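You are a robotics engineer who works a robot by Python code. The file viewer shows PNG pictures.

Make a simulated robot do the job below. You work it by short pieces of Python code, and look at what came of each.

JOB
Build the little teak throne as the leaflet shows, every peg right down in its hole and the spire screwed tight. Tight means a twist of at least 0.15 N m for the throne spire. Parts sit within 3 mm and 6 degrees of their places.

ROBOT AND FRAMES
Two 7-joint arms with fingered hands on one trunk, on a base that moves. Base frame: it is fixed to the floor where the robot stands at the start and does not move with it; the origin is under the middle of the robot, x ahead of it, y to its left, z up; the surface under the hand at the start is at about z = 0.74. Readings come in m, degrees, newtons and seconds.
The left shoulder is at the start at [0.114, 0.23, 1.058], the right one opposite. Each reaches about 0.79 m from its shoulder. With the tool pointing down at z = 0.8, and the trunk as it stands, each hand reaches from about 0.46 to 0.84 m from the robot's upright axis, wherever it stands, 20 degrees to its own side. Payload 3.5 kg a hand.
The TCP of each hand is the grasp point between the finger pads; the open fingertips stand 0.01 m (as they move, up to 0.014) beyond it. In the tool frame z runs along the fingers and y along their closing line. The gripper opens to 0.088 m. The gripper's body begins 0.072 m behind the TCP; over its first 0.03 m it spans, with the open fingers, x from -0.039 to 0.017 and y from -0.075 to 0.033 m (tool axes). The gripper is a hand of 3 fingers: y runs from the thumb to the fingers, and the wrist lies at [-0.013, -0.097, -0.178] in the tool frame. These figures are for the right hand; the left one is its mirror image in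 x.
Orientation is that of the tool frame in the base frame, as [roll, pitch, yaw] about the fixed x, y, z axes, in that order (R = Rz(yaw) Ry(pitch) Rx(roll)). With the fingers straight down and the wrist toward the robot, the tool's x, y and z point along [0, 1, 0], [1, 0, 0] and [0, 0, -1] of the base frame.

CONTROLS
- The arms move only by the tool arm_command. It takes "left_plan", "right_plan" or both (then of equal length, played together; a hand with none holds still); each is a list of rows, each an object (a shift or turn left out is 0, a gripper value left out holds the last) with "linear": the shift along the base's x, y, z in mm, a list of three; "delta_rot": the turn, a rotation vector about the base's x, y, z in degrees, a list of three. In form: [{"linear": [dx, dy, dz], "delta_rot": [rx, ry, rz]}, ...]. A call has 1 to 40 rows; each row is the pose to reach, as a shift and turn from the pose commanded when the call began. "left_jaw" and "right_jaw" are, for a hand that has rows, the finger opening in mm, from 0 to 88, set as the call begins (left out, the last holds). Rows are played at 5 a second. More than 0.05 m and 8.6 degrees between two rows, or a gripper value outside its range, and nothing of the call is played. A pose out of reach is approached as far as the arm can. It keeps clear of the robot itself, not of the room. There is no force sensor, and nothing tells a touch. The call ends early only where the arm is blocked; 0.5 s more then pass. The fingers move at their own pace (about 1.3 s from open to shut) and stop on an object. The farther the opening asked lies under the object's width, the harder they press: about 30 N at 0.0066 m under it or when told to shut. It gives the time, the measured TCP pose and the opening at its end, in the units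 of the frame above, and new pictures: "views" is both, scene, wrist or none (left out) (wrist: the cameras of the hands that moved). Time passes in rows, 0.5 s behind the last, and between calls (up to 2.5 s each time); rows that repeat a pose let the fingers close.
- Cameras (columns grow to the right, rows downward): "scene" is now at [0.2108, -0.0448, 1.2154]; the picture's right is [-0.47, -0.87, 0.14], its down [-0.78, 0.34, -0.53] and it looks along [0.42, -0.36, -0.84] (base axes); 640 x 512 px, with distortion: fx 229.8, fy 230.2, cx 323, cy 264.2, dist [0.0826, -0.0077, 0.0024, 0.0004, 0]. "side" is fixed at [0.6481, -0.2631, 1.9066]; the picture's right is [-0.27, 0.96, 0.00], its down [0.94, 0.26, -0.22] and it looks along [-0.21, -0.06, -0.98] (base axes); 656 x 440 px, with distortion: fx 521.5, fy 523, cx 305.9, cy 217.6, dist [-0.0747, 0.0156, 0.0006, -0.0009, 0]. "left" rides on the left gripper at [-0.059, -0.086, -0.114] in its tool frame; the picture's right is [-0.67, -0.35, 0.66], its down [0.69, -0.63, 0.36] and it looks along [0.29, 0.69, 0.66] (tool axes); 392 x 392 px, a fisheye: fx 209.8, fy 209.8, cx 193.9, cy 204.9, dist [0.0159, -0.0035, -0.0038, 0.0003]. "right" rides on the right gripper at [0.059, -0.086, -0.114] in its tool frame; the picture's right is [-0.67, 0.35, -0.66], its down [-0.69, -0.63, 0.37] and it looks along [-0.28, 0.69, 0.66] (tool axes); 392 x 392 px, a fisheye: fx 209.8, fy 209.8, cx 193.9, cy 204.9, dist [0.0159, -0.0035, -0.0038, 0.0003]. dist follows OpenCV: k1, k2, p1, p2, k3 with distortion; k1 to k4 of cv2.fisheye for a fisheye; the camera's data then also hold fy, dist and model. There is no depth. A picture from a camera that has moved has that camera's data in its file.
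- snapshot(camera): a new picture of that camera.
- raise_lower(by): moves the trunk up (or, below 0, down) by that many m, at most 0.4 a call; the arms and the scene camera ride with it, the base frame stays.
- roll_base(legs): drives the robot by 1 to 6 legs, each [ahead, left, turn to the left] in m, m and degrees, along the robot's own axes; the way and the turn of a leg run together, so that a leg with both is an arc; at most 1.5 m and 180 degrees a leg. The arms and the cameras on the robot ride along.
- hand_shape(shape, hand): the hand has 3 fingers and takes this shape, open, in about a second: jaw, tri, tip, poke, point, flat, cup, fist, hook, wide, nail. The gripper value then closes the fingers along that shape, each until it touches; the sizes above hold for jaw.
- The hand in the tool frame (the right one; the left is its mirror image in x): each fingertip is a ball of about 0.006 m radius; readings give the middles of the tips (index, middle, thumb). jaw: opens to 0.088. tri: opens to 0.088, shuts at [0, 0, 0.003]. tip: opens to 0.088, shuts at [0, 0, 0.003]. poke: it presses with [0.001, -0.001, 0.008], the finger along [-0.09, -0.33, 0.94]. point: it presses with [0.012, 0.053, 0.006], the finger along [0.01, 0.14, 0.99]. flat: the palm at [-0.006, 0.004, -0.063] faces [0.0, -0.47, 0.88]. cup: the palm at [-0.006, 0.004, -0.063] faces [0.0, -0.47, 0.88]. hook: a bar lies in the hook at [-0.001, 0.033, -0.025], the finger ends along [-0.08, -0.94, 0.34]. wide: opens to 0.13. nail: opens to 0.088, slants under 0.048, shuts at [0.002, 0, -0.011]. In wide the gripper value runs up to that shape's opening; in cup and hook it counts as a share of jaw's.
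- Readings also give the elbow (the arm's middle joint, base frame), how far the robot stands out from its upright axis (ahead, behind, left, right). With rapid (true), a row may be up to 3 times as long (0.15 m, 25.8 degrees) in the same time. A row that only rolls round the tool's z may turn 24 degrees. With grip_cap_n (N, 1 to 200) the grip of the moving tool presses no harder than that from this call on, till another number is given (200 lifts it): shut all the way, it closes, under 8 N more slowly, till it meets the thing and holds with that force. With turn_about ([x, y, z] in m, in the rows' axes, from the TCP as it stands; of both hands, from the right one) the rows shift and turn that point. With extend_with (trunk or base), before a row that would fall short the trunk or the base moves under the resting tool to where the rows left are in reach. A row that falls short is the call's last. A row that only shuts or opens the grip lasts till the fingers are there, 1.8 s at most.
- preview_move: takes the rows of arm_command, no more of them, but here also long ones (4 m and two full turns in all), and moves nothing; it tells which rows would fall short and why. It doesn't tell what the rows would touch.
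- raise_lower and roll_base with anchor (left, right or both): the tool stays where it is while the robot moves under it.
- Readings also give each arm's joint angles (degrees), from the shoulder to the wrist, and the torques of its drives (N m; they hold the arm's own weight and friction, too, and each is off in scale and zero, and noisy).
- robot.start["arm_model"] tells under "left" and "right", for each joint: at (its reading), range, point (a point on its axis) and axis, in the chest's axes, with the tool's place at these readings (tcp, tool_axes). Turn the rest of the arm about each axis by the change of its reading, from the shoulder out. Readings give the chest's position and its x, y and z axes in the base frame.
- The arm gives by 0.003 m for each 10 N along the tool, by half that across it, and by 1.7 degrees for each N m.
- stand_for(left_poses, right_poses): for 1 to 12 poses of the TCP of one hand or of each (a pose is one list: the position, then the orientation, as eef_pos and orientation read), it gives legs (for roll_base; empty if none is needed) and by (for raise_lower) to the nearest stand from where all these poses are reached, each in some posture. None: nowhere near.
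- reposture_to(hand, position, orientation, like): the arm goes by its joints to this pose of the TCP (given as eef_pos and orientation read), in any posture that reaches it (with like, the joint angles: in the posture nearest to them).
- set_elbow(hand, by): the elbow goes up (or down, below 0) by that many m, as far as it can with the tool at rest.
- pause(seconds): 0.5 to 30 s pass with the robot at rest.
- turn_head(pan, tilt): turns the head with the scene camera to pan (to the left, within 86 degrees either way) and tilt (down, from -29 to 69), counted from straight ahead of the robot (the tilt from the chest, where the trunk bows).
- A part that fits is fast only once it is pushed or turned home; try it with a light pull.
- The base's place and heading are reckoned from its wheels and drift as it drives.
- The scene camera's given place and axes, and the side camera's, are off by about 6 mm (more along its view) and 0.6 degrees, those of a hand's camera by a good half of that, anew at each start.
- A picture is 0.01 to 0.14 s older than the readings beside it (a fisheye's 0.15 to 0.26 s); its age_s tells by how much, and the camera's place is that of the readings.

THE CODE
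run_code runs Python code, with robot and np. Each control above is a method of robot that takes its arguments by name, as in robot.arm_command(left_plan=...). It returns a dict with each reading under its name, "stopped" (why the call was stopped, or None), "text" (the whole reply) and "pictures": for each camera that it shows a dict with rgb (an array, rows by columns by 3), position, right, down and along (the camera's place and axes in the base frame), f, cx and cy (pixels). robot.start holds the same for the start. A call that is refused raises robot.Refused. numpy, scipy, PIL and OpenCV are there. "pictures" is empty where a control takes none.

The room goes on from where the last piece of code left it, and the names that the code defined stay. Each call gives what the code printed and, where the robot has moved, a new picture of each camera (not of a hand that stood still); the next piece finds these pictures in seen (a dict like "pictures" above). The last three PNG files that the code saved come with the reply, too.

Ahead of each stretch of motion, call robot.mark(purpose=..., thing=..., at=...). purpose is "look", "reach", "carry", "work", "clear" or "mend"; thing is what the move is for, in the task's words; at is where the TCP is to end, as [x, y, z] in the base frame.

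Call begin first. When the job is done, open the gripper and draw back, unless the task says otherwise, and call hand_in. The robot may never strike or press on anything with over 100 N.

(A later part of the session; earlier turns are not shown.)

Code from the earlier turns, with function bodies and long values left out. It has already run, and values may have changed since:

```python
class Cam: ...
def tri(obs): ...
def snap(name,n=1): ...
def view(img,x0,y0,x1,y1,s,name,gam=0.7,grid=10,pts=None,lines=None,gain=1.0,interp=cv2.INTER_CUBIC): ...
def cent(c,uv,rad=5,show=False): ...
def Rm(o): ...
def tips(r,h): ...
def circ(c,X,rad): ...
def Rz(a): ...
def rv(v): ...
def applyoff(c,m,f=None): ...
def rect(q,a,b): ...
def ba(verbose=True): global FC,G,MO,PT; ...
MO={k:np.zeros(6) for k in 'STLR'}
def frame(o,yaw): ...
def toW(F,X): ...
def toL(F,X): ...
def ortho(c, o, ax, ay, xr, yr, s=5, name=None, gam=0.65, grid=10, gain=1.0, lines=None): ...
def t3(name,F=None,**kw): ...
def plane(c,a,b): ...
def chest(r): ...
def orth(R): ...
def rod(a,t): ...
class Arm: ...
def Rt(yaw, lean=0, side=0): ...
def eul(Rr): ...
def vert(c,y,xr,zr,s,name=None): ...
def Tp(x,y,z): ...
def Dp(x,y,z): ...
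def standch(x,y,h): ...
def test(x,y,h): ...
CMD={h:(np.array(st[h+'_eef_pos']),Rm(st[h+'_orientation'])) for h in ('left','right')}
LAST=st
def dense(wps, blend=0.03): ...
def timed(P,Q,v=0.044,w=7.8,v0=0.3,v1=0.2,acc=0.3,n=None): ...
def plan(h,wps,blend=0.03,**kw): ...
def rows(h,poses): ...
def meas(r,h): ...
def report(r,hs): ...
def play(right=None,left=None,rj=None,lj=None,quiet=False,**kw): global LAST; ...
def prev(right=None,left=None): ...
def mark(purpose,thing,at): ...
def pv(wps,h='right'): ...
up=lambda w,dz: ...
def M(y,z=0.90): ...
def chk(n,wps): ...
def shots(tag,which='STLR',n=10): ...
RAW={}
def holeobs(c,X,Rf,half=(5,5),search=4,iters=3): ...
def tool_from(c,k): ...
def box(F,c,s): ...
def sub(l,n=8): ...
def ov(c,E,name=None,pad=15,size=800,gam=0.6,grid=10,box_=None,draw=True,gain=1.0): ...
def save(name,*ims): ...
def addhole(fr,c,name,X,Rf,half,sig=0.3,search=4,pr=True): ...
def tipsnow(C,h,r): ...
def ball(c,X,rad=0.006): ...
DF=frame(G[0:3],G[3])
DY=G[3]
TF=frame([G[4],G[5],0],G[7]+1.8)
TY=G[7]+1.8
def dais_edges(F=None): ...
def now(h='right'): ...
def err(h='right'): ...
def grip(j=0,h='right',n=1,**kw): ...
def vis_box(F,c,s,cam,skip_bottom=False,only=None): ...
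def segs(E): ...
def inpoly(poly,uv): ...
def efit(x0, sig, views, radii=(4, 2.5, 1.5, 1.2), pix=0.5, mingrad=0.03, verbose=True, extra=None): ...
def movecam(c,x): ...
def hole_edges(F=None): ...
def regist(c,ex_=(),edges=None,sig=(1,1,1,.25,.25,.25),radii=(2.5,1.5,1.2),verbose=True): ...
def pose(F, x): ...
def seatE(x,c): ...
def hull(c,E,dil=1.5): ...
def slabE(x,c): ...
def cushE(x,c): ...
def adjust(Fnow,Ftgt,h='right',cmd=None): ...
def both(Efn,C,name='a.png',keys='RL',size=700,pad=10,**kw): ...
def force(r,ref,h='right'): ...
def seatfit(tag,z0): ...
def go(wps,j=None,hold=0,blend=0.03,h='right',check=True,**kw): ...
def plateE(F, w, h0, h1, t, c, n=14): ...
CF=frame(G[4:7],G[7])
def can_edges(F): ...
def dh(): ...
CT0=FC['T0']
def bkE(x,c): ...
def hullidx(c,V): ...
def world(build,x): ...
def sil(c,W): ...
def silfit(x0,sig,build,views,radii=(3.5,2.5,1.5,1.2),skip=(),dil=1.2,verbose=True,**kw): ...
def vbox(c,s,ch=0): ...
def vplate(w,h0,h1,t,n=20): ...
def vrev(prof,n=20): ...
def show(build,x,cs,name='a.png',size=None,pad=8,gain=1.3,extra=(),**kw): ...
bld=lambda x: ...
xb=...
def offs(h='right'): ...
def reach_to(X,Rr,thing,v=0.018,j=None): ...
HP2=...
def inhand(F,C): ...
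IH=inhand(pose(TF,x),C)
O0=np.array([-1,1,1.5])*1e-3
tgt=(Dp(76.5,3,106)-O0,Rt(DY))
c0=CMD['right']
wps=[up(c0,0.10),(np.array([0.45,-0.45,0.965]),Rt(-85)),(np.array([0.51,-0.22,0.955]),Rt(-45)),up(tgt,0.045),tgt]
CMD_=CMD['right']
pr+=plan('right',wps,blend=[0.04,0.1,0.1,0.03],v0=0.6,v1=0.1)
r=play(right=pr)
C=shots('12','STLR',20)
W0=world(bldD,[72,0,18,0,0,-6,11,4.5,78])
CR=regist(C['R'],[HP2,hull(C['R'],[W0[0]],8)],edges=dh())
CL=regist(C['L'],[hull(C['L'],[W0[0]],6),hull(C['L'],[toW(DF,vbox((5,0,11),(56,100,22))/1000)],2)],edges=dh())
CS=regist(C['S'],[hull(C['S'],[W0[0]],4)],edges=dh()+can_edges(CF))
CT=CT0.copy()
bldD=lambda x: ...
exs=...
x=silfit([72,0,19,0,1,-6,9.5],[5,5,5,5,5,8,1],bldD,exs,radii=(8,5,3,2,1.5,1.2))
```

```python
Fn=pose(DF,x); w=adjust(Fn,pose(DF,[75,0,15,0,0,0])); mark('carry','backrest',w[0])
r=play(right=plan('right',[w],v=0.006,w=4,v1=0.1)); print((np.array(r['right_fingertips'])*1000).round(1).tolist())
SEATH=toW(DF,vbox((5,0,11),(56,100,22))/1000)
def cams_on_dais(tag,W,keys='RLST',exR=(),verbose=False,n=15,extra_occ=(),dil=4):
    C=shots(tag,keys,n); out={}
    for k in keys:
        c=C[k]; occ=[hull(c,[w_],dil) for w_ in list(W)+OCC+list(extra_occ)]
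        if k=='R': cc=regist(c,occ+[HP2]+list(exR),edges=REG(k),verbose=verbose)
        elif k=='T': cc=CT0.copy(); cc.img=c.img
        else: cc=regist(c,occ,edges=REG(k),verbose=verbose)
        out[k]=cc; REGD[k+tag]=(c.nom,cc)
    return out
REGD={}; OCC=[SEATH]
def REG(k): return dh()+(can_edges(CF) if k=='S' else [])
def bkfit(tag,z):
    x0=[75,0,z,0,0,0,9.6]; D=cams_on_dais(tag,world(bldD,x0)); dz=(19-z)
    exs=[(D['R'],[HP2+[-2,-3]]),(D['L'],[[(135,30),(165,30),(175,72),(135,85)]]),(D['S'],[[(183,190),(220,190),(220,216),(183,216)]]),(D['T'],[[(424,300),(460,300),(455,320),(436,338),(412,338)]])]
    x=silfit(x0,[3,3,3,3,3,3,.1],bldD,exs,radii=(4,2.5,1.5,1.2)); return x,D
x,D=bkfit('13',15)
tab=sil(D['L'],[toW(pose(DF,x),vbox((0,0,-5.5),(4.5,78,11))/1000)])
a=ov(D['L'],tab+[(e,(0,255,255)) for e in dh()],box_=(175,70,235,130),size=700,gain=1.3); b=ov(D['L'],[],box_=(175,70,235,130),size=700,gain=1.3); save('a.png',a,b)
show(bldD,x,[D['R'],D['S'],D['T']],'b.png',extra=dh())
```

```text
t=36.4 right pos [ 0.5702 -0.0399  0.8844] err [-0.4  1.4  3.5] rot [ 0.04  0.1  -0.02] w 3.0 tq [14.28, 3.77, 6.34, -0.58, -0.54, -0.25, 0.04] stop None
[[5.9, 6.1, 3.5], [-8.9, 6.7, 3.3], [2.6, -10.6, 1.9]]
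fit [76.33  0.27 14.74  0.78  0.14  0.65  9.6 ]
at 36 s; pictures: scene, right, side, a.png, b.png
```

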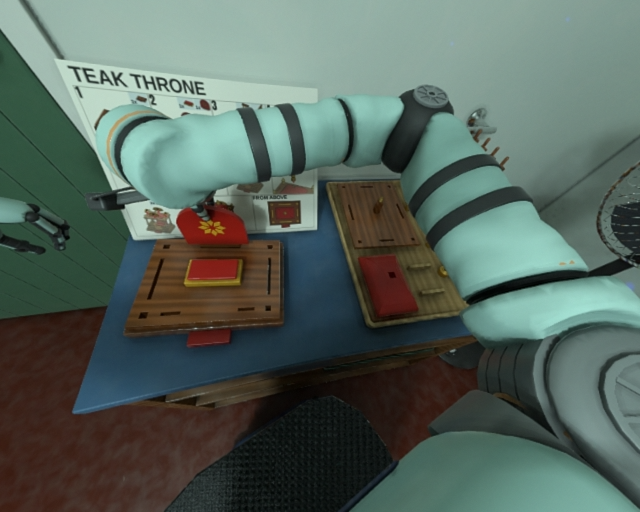

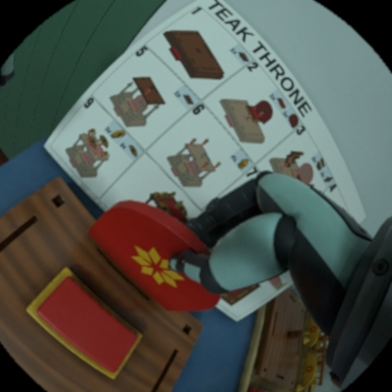

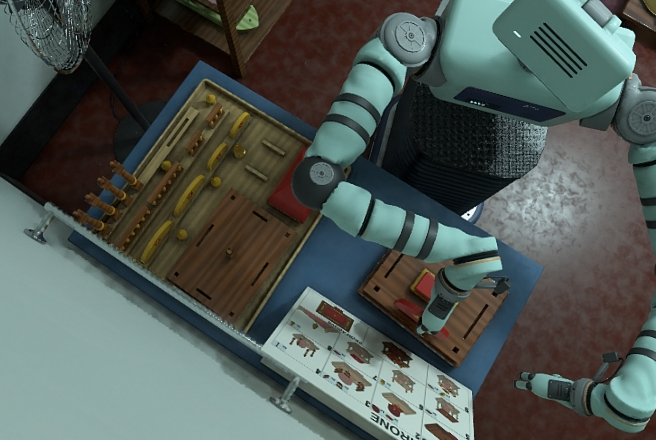

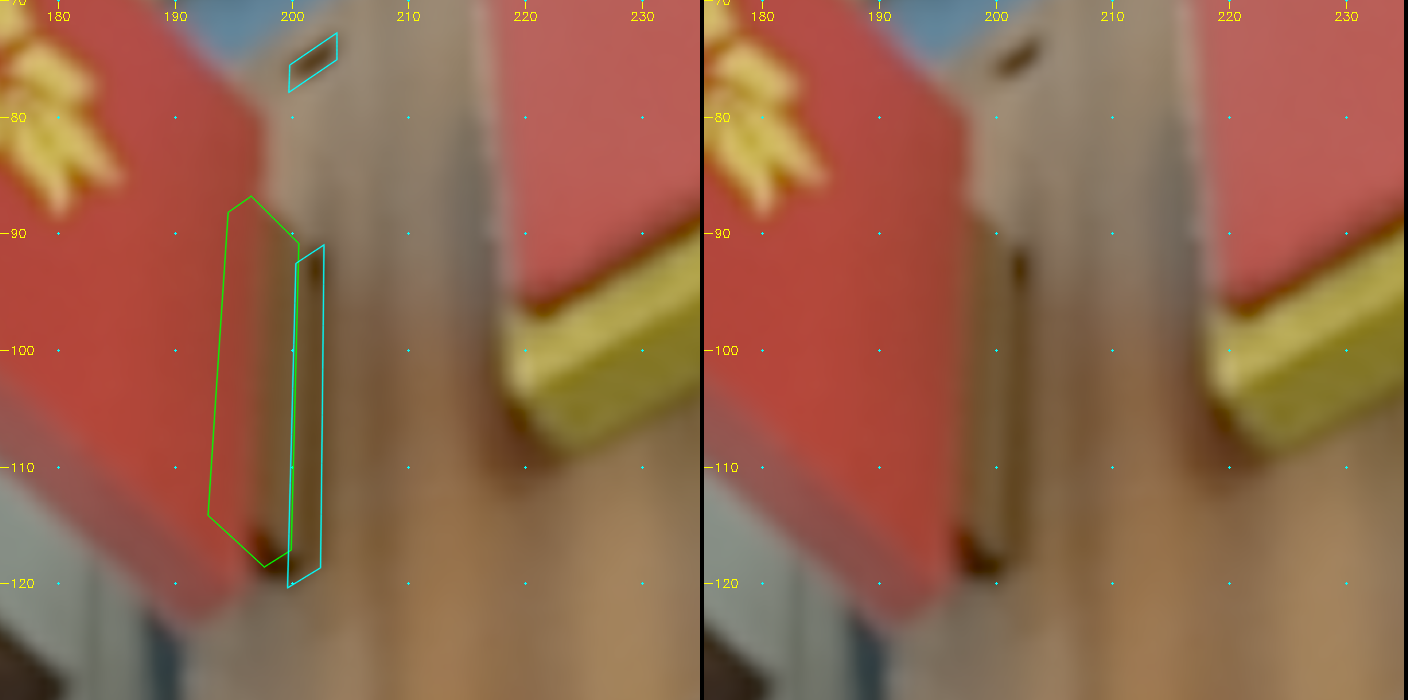

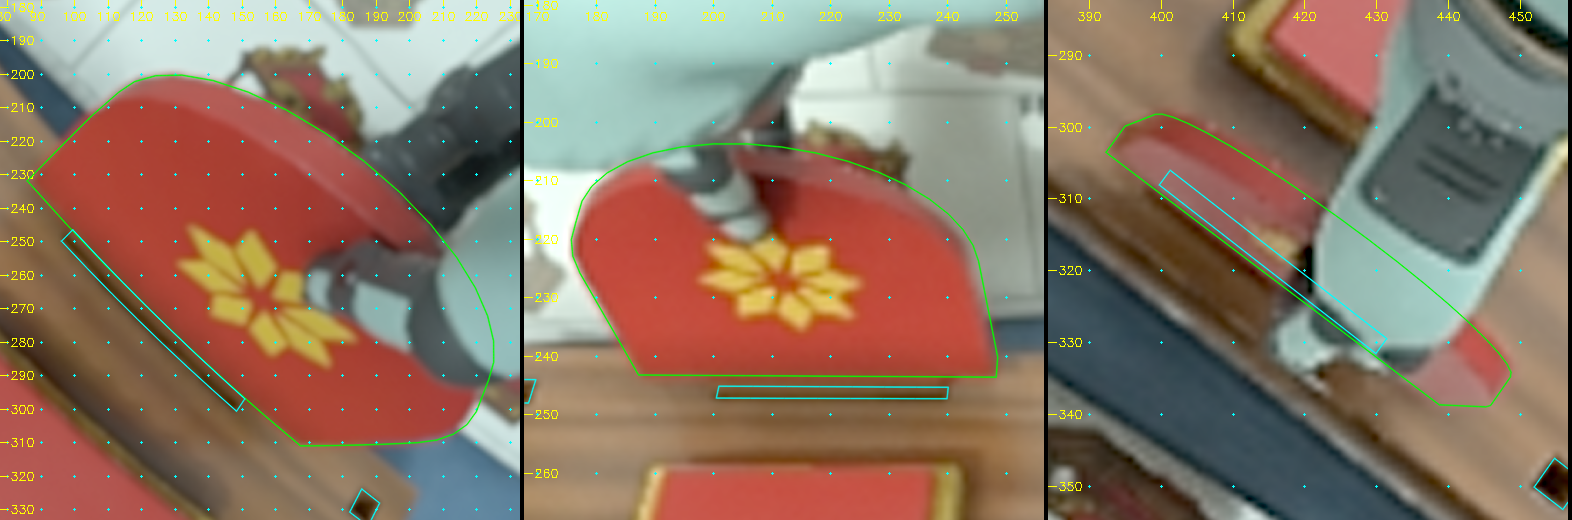

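```python
Fn=pose(DF,x); HOME=adjust(Fn,pose(DF,[75,0,0,0,0,0])); ref=LAST
mark('carry','backrest',HOME[0])
r=play(right=[up(HOME,z/1000) for z in (14.5,13,10.5,8)]); print(force(r,ref),(np.array(r['right_fingertips'])*1000).round(1).tolist())
x,D=bkfit('14',8)
show(bldD,x,[D['R'],D['L']],'a.png',extra=dh(),size=600)
```

```text
t=37.6 right pos [ 0.5671 -0.0383  0.8828] err [-2.4  1.6  8.7] rot [-0.03 -0.46  0.14] w 2.8 tq [8.55, 2.96, 2.55, -0.64, 0.56, 0.31, -0.16] stop None
[  1.42  -1.19 -11.58   0.05   0.13   0.14] [[5.9, 6.1, 3.5], [-8.9, 6.7, 3.3], [1.2, -10.7, 2.3]]
fit [75.87  0.15 14.07  0.38 -0.58  1.62  9.6 ]
at 38 s; pictures: scene, side, a.png
```

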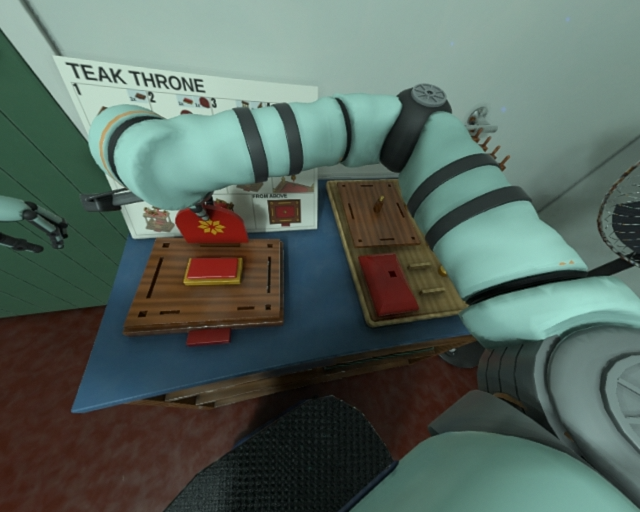

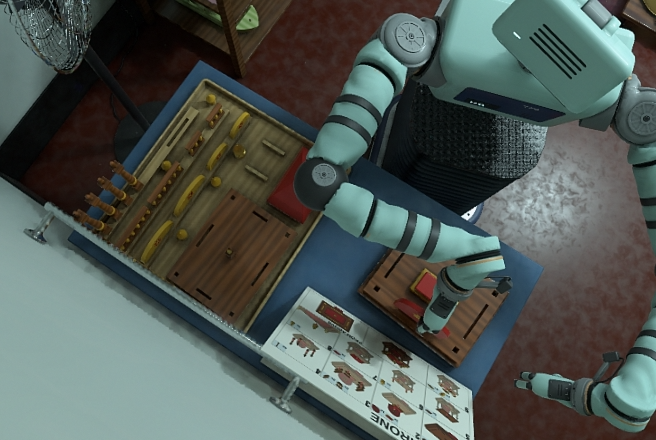

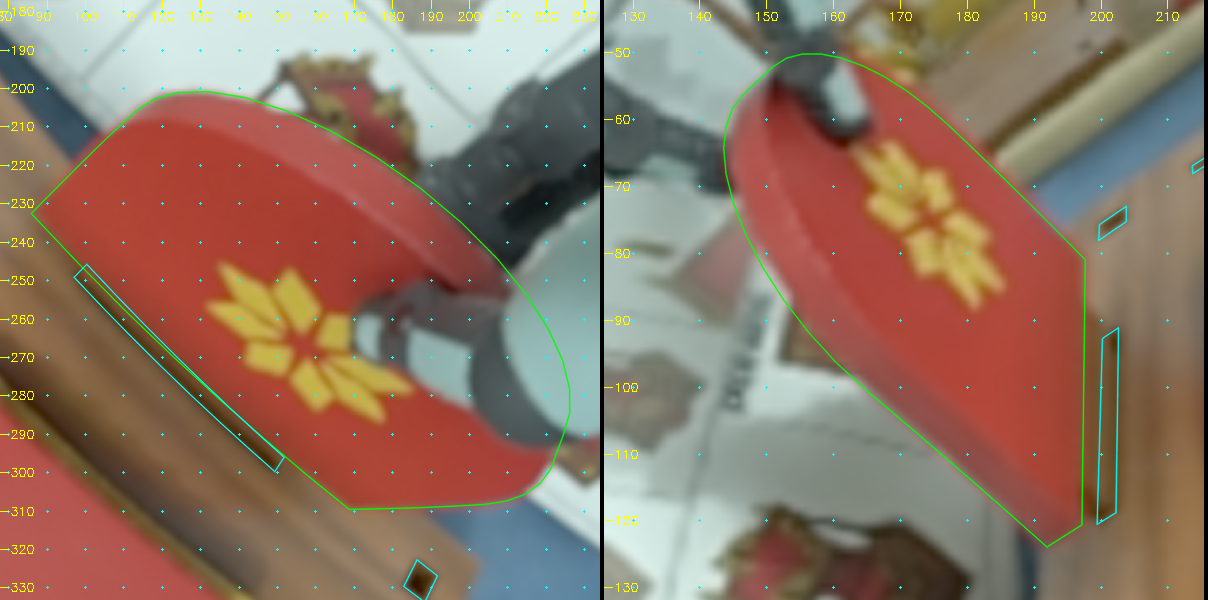

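```python
w=adjust(pose(DF,[75,0,0,0,0,0]),pose(DF,[75,0,16,0,0,-1.2]),cmd=HOME); mark('mend','backrest',w[0])
r=play(right=[up(HOME,.013),w,w]); print(force(r,ref),(np.array(r['right_fingertips'])*1000).round(1).tolist())
x,D=bkfit('15',16)
tab=sil(D['L'],[toW(pose(DF,x),vbox((0,0,-7),(4.5,78,14))/1000)])
a=ov(D['L'],tab+[(e,(0,255,255)) for e in dh()],box_=(175,70,235,130),size=500,gain=1.3); b=ov(D['L'],[],box_=(175,70,235,130),size=500,gain=1.3); c=ov(D['R'],[],box_=(85,230,165,310),size=500,gain=1.6); save('a.png',a,b,c)
```

```text
t=38.8 right pos [ 0.5697 -0.0388  0.8856] err [0.2 1.2 3.5] rot [-0.1  -0.01 -0.07] w 2.9 tq [14.6, 3.66, 6.26, -0.47, -0.56, -0.24, 0.02] stop None
[-0.21  0.25  0.03 -0.04 -0.05  0.01] [[5.9, 6.1, 3.5], [-8.9, 6.7, 3.3], [1.2, -10.7, 2.3]]
fit [75.43 -0.51 16.73  0.23 -0.19  0.45  9.6 ]
at 39 s; pictures: scene, right, side, a.png
```

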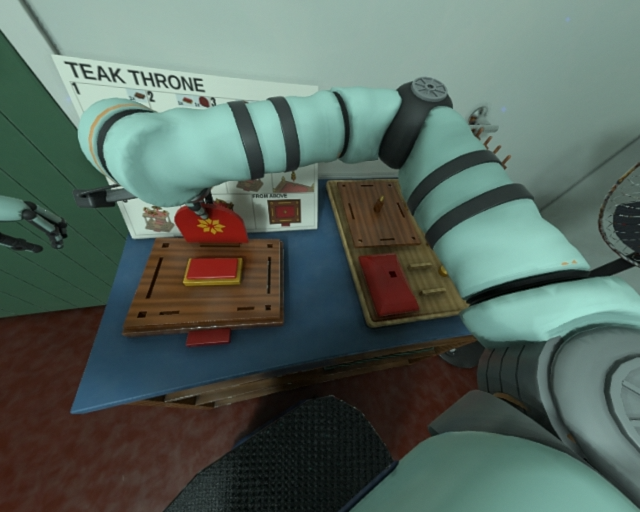

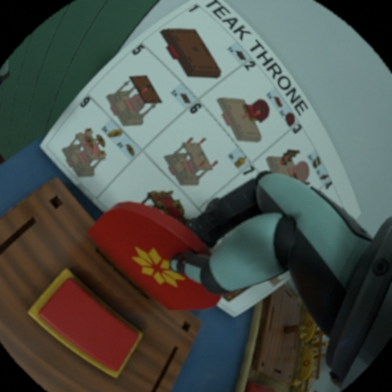

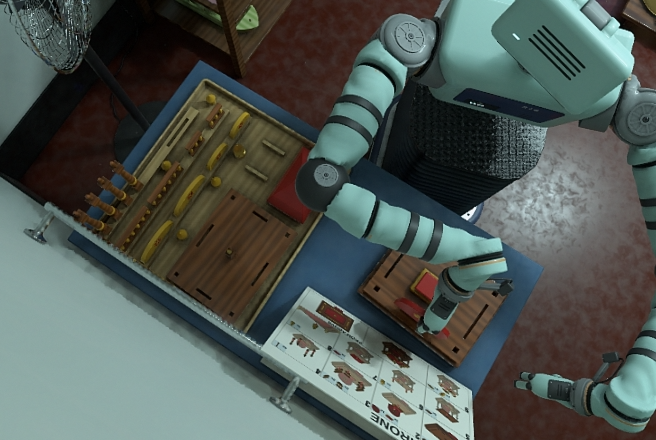

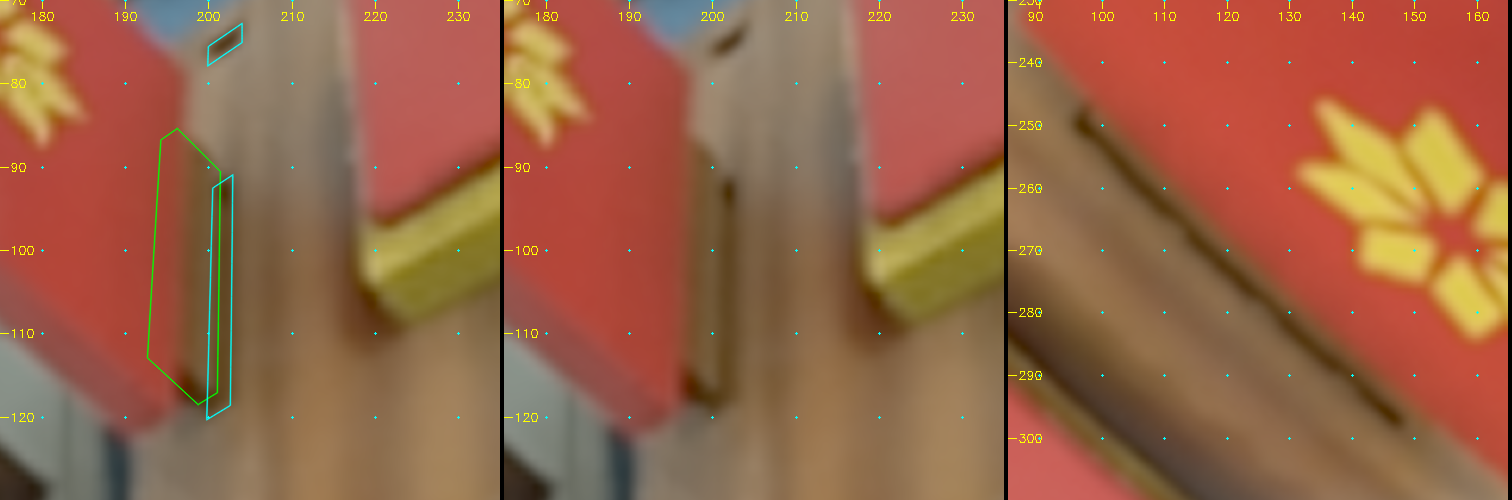

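```python
Fn=pose(DF,x); HOME=adjust(Fn,pose(DF,[74.9,0,0,0,0,0])); ref=LAST
mark('carry','backrest',HOME[0])
r=play(right=[up(HOME,z/1000) for z in (16.3,15.2,13.5,11.5)]); print(force(r,ref),(np.array(r['right_fingertips'])*1000).round(1).tolist())
x,D=bkfit('16',12)
a=ov(D['L'],[(e,(0,255,255)) for e in dh()],box_=(175,70,235,130),size=500,gain=1.3); c=ov(D['R'],[],box_=(85,230,165,310),size=500,gain=1.6); save('a.png',a,c)
```

```text
t=39.9 right pos [ 0.5687 -0.0374  0.8802] err [-0.9  1.7  3.3] rot [-0.   -0.37 -0.12] w 2.9 tq [14.04, 3.85, 6.37, -0.66, -0.55, -0.23, -0.01] stop None
[ 0.78 -0.37 -0.23  0.09  0.12  0.07] [[5.9, 6.1, 3.5], [-8.9, 6.7, 3.3], [1.2, -10.7, 2.3]]
fit [74.7   0.53 12.36 -0.04 -0.78 -0.46  9.57]
at 40 s; pictures: scene, right, side, a.png
```

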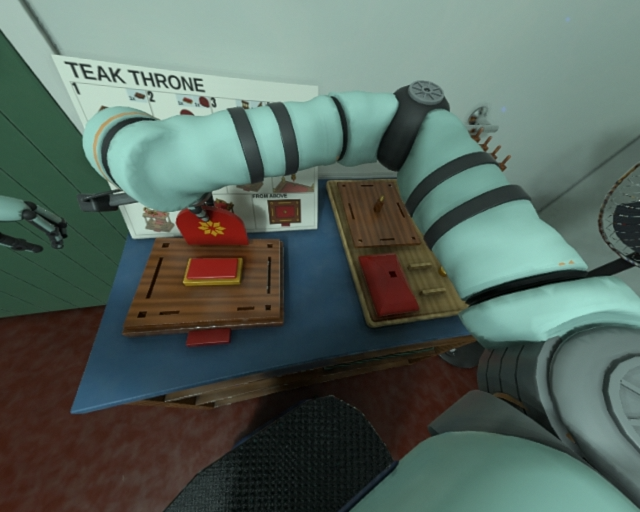

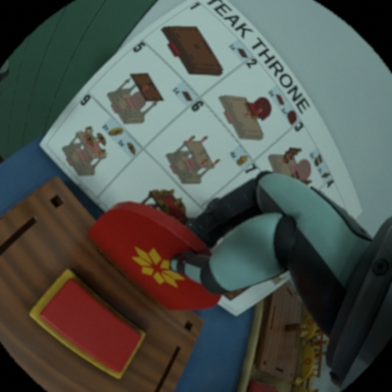

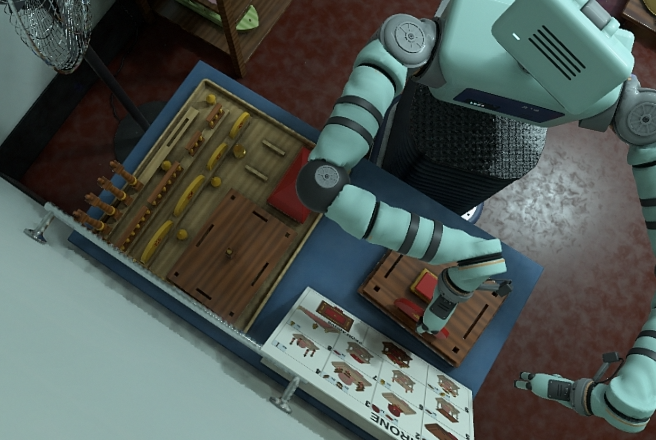

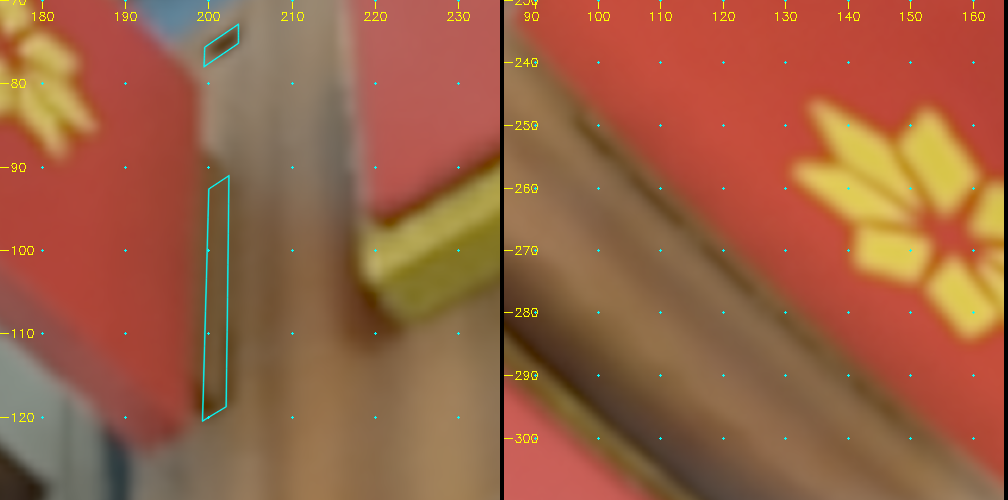

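```python
HOME=adjust(pose(DF,[75,0,0,0,0,0]),pose(DF,[75.1,-0.2,0,0,0.4,0.2]),cmd=HOME)
mark('work','backrest',HOME[0])
r=play(right=[up(HOME,z/1000) for z in (8,4,0,-3,-5)]); print(force(r,ref),(np.array(r['right_fingertips'])*1000).round(1).tolist())
x,D=bkfit('17',0)
show(bldD,x,[D['R'],D['L']],'a.png',size=600)
```

```text
t=41.2 right pos [ 0.5696 -0.0384  0.8692] err [-0.6  1.1  8.8] rot [ 0.13 -0.52 -0.33] w 3.1 tq [7.02, 2.36, 1.53, -0.14, 1.19, 0.86, -0.16] stop None
[  0.23  -1.49 -14.96   0.27   0.24   0.18] [[5.9, 6.1, 3.5], [-8.9, 6.7, 3.3], [1.2, -10.7, 2.3]]
fit [74.66  0.17  0.82  0.61  0.58  0.46  9.59]
at 41 s; pictures: scene, right, side, a.png
```

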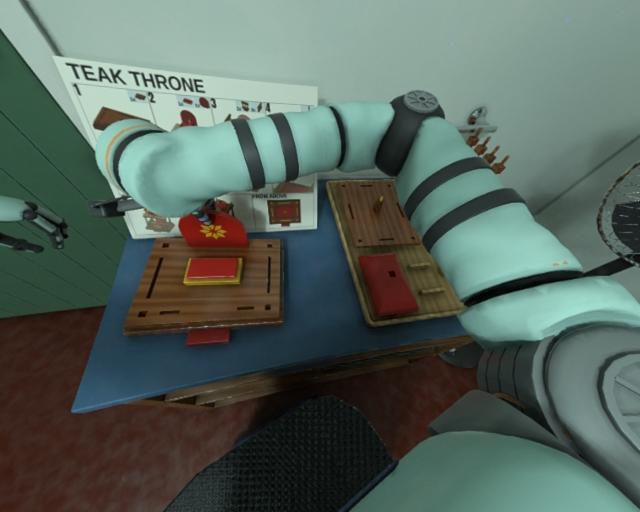

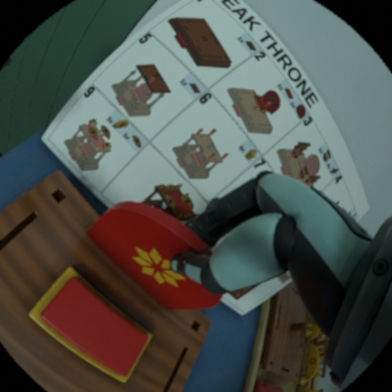

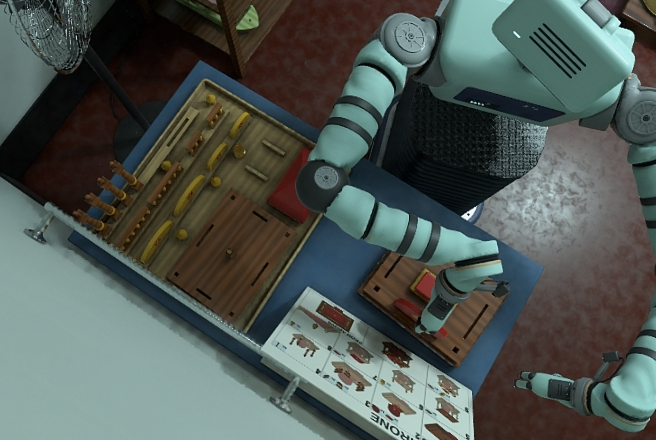

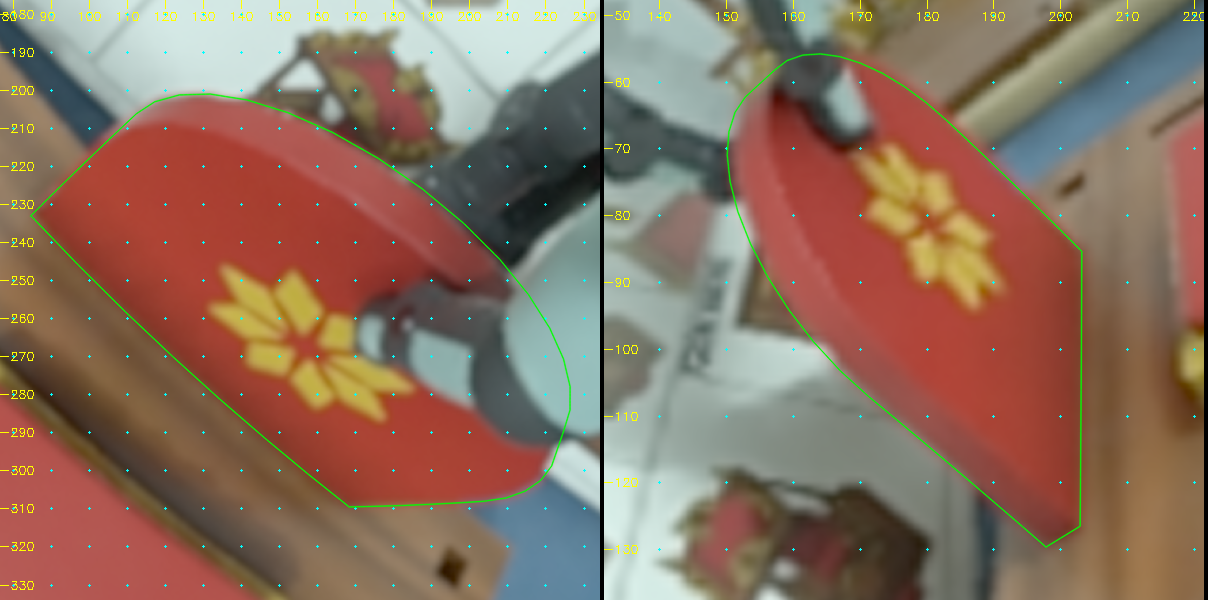

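```python
mark('work','backrest',HOME[0])
r=play(right=[up(HOME,z/1000) for z in (-7,-9)]); print(force(r,ref))
x,D=bkfit('18',0)
r=play(right=[up(HOME,z/1000) for z in (-3,2)]); print(force(r,ref))
x,D=bkfit('19',1.5)
```

```text
t=42.0 right pos [ 0.5703 -0.0392  0.8675] err [ 0.1  0.3 11.1] rot [ 0.25 -0.45 -0.33] w 3.0 tq [4.71, 1.99, -0.32, 0.06, 1.64, 0.87, -0.21] stop None
[ -0.84  -2.48 -19.7    0.14   0.02   0.1 ]
fit [74.71  0.4   0.64  0.78  1.02  0.56  9.59]
t=42.8 right pos [ 0.5705 -0.0395  0.8688] err [0.3 0.  1.4] rot [ 0.03 -0.17 -0.23] w 2.5 tq [14.79, 4.45, 6.33, -0.27, -0.51, -0.34, 0.04] stop None
[-1.51 -2.06  1.09  0.2  -0.09  0.06]
fit [74.66  0.05  0.58  0.78  1.5   0.46  9.59]
at 43 s; pictures: scene, side
```

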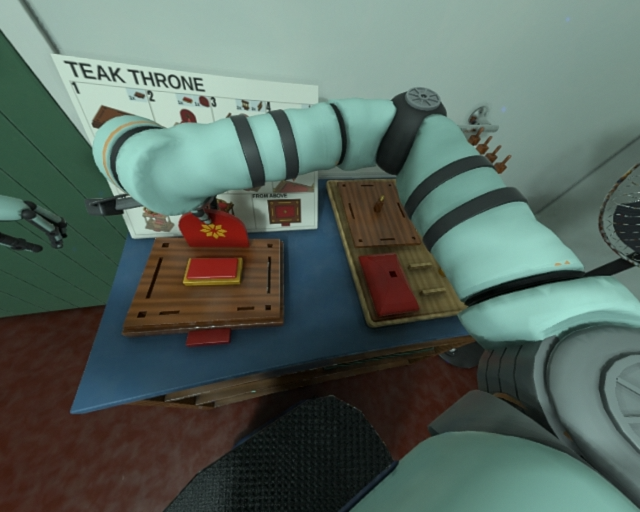

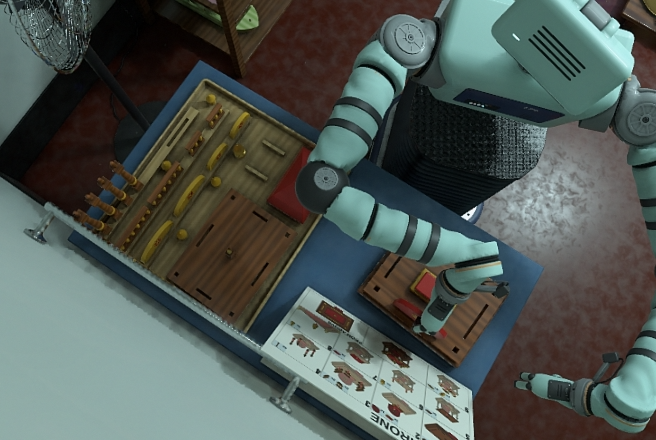

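```python
w=(up(CMD['right'],0.045)[0],CMD['right'][1]); mark('clear','backrest',w[0])
go([w],j=30,hold=2)
def old(key):
    c=RAW[key]; o=applyoff(c,MO[key[0]]); o.nom=c; return o
def rail(L_,H=44,t=10,hb=7,ht=7): return [vbox((0,0,hb/2),(L_,t,hb)),vbox((0,0,H-ht/2),(L_,t,ht))]
R10,R11,S10,T12=old('R10'),old('R11'),old('S10'),old('T12'); T12=CT0.copy(); T12.img=RAW['T12'].img
bl=lambda x:(pose(TF,x),rail(50))
show(bl,[-161,-208,763.5,0,0,0],[R10,R11],'a.png',gain=1.8); show(bl,[-161,-208,763.5,0,0,0],[S10,T12],'b.png',size=600)
```

```text
t=45.4 right pos [ 0.5701 -0.0384  0.9154] err [-0.1  1.1  3. ] rot [ 0.03 -0.17 -0.23] w 32.1 tq [13.56, 4.17, 6.11, -1.13, -0.51, -0.09, -0.02] stop None
at 45 s; pictures: scene, right, side, a.png, b.png
```

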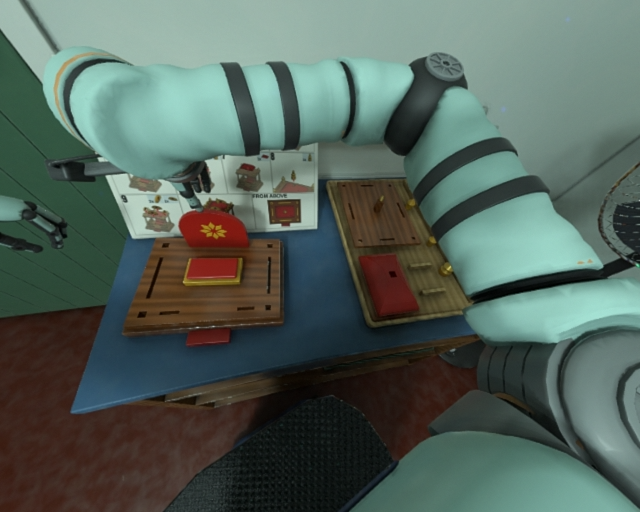

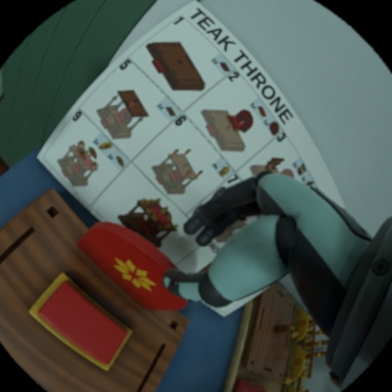

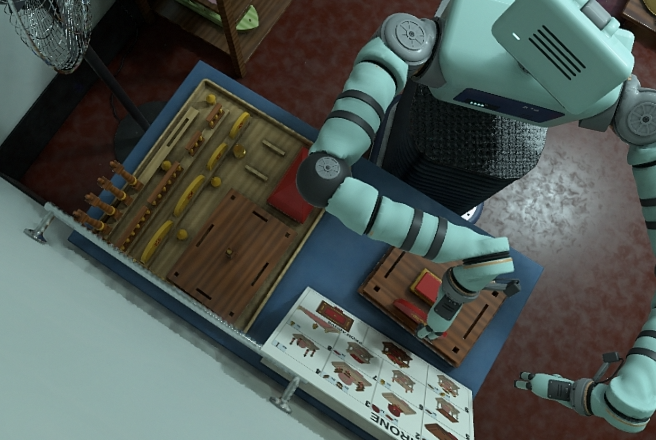

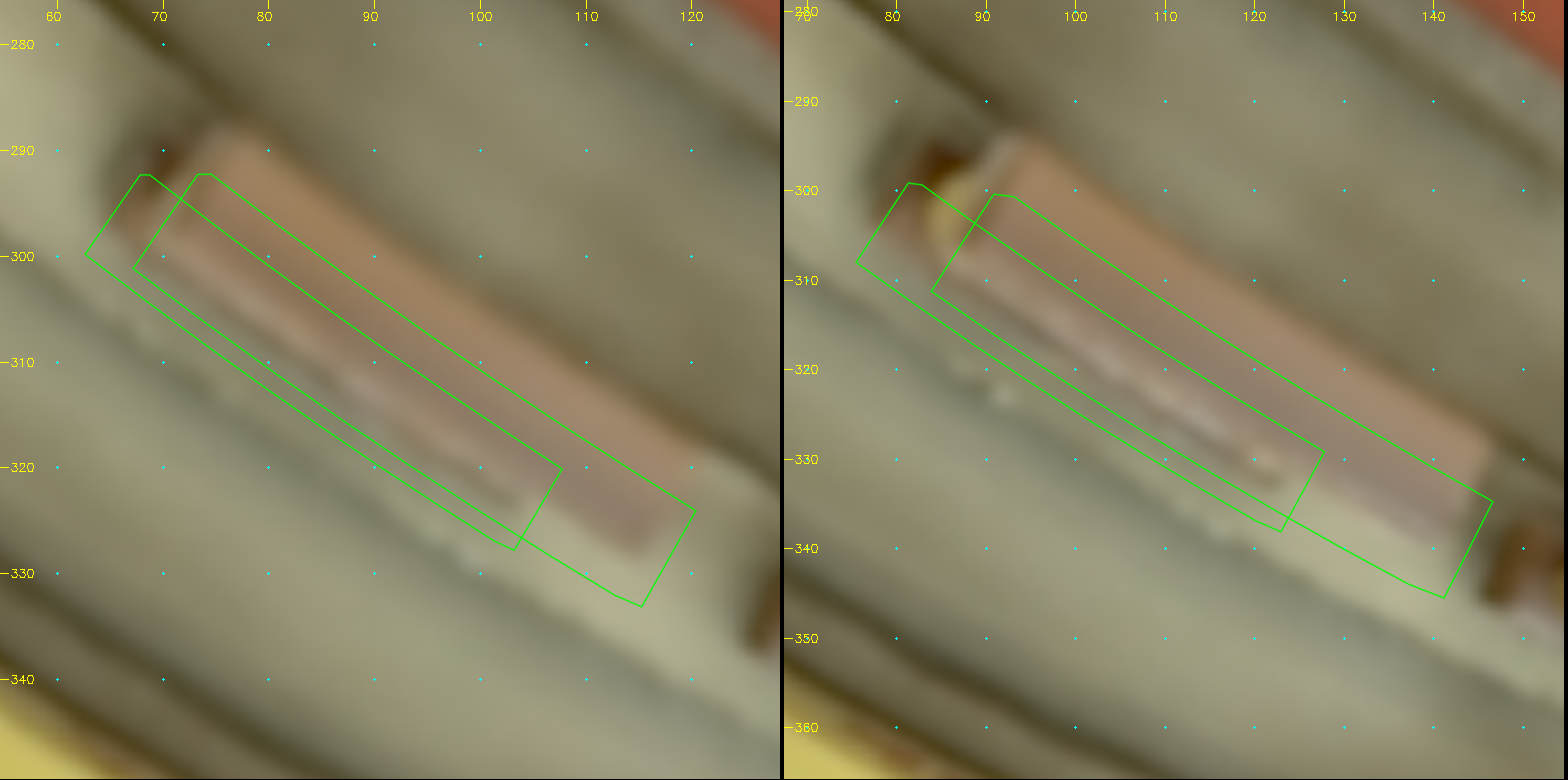

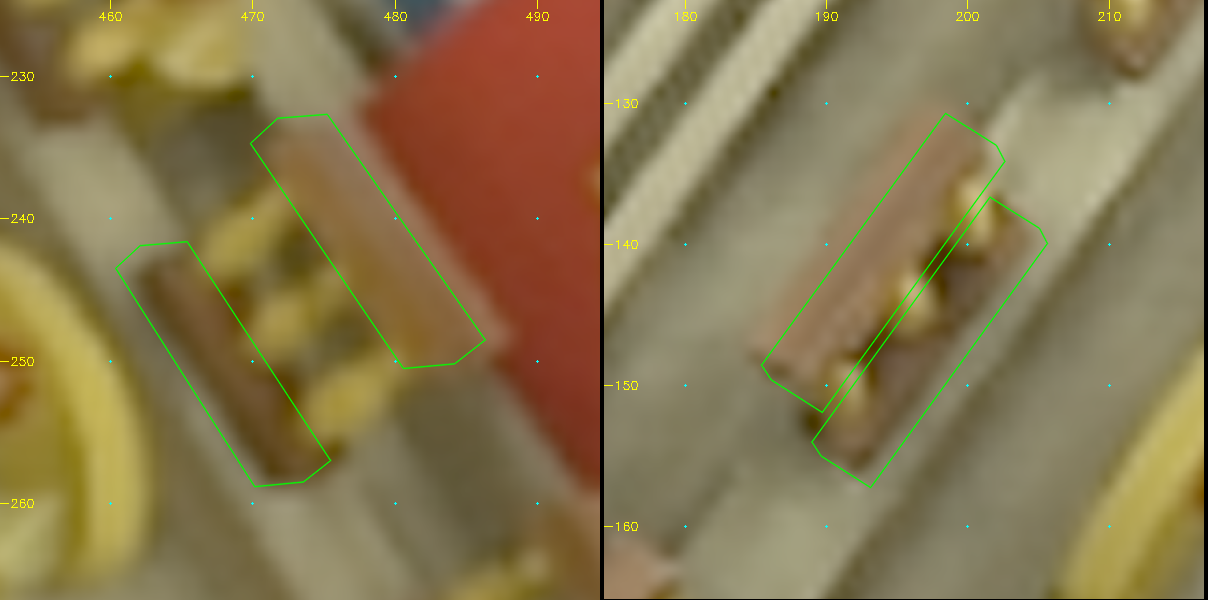

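```python
def rail(L_,H=44,t=10,hb=7,ht=7,rb=4.5,sp=True):
    p=[vbox((0,0,hb/2),(L_,t,hb),.7),vbox((0,0,H-ht/2),(L_,t,ht),.7)]
    if sp:
        xs_=np.array([-1,0,1])*18. if L_<80 else (np.arange(6)-2.5)*19.
        p+=[vrev([(2.5,hb),(rb,hb+(H-hb-ht)*.4),(2.5,H-ht)],10)+[x_,0,0] for x_ in xs_]
    return p
S10=regist(S10,[],edges=dh()+can_edges(CF),verbose=False)
RX={}
for n,x0,L_ in (('s1',-161,50),('s2',-241,50),('l2',-47,110),('l1',73,110)):
    bl=lambda x:(pose(TF,x),rail(x[6],x[7],x[8],x[9],x[10]))
    vs=[(S10,[]),(T12,[])]+([(R10,[]),(R11,[])] if n in('s1','s2','l2') else [])
    RX[n]=silfit([x0,-211,763,0,0,0,L_,45,10,7,7],[3,2,.7,1,.2,.7,1.5,2,1,1.5,1.5],bl,vs,radii=(2,1.5,1.2),skip=range(2,9),mingrad=.015)
show(bl,RX['s1'],[R11,S10,T12],'a.png',gain=1.6);show(bl,RX['l2'],[R11,S10,T12],'b.png',gain=1.6)
```

```text
fit [-161.79 -211.45  762.44    1.02   -0.03    0.53   50.45   45.89   10.67    7.8     9.94]
fit [-242.17 -211.54  762.78    1.17   -0.      0.01   48.64   45.37   11.65    8.06    8.  ]
fit [ -47.22 -211.81  762.34   -0.07   -0.05    0.39  109.12   45.02   11.74    7.46    9.99]
fit [  72.14 -210.    762.65    0.31    0.07   -0.04  108.79   45.48   11.06    6.73    8.08]
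at 45 s; pictures: a.png, b.png
```

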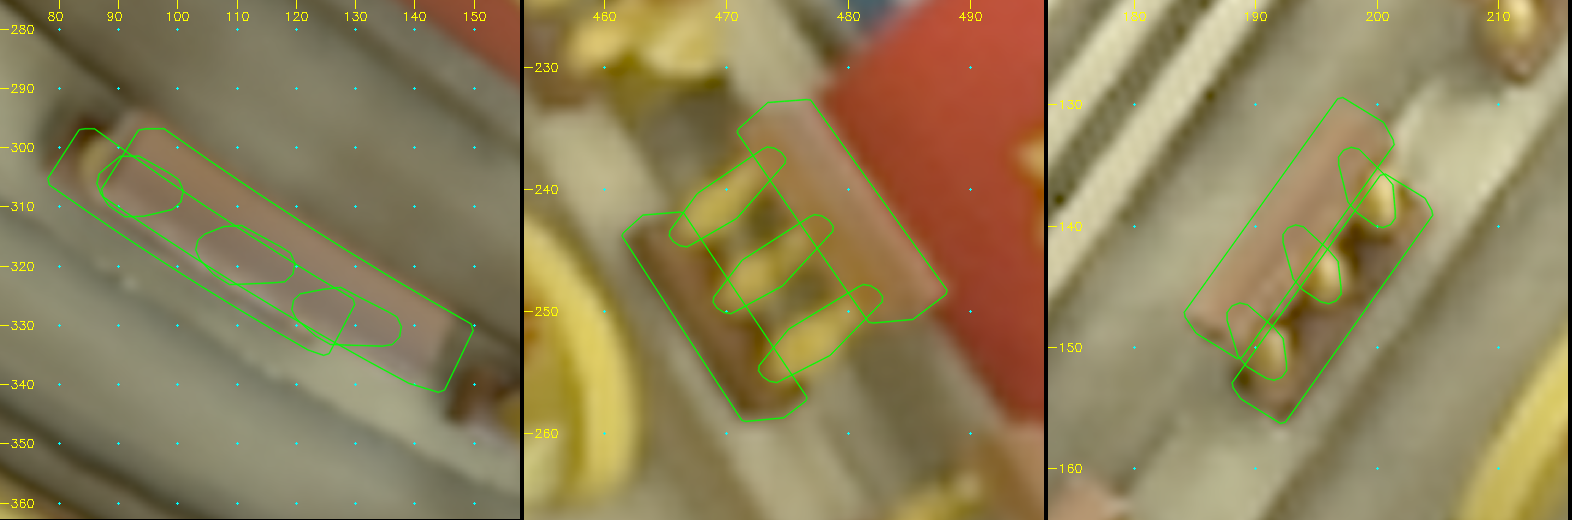

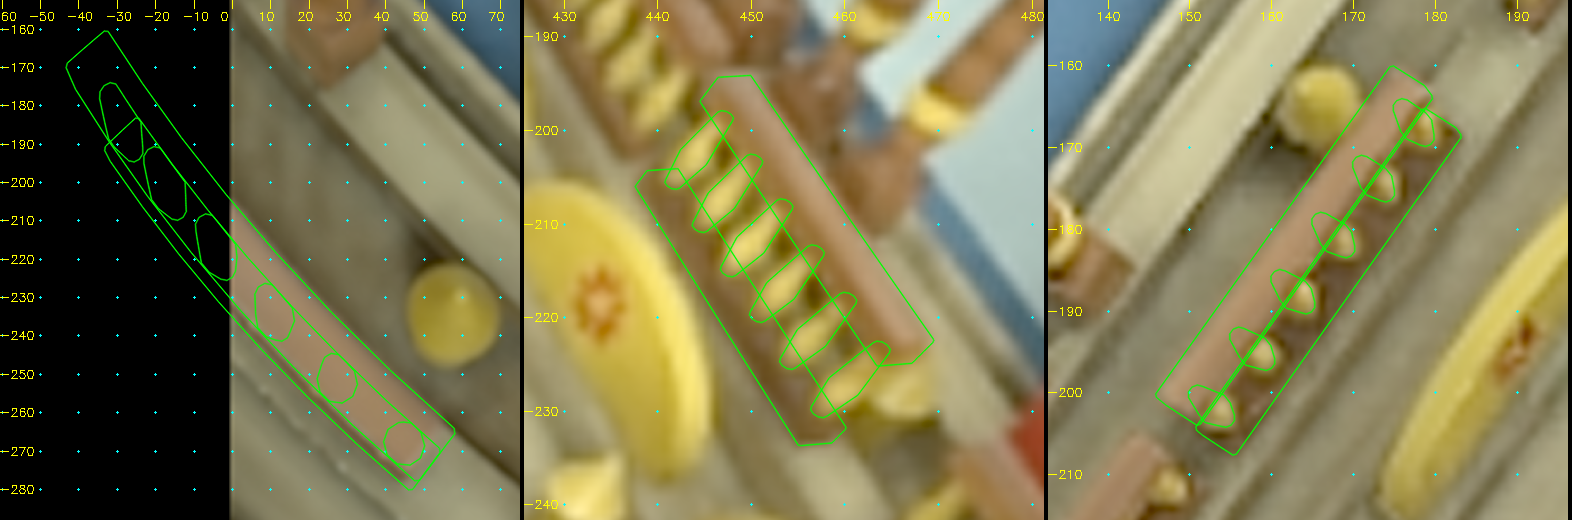

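```python
O0=np.array([-0.5,1.2,2.3])*1e-3
def to_tray(X,Rr,thing,j,zmid=0.93,hover=0.022,mids=None,top=0.06):
    g=(np.array(X)-O0,Rr); mark('reach',thing,np.array(X)+[0,0,hover])
    yaw=np.degrees(np.arctan2(Rr[1,1],Rr[0,1])); y0=np.degrees(np.arctan2(CMD['right'][1][1,1],CMD['right'][1][0,1]))
    mids=mids if mids is not None else [(np.array([0.50,-0.23,zmid]),Rt(y0+(yaw-y0)*0.3)),(np.array([0.45,-0.45,zmid-0.02]),Rt(y0+(yaw-y0)*0.75))]
    r=go(mids+[up(g,top),up(g,hover)],j=j,blend=[.1]*len(mids)+[.03],v1=0.08); print(r['right_joint angles']); return r
to_tray(Tp(-161,-211.8,807),Rt(TY-90),'short rail',28)
C=shots('20','RS',15)
RP=dict(H=45.4,t=10.6,hb=7.5,ht=8.5)
bS=lambda x:(pose(TF,x),rail(49.6,**RP))
def HPmask(c_=None): return HP2
x=silfit([-161.8,-211.4,762.6,0,0,0],[2,2,.7,.7,.2,.7],bS,[(C['R'],[[(160,268),(230,268),(230,320),(160,300)]])],radii=(4,2.5,1.5),skip=range(2,9),mingrad=.015)
show(bS,x,[C['R'],C['S']],size=600,gain=1.6); print(toL(TF,now()[0])*1000,offs()*1000)
```

```text
t=50.3 right pos [ 0.3185 -0.6117  0.8268] err [-1.4  2.2  0.1] rot [ 0.13  0.07 -0.04] w 29.6 tq [2.03, 2.11, 5.16, -1.06, -0.39, -0.23, 0.0] stop None
[98.2, 125.8, -107.4, 117.0, 95.7, -99.7, 155.4]
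fit [-159.56 -210.93  763.03    0.69   -0.06    0.05]
[-160.7482 -211.6343  825.9336] [-0.8126  1.7266 -0.3332]
at 50 s; pictures: scene, right, side, a.png
```

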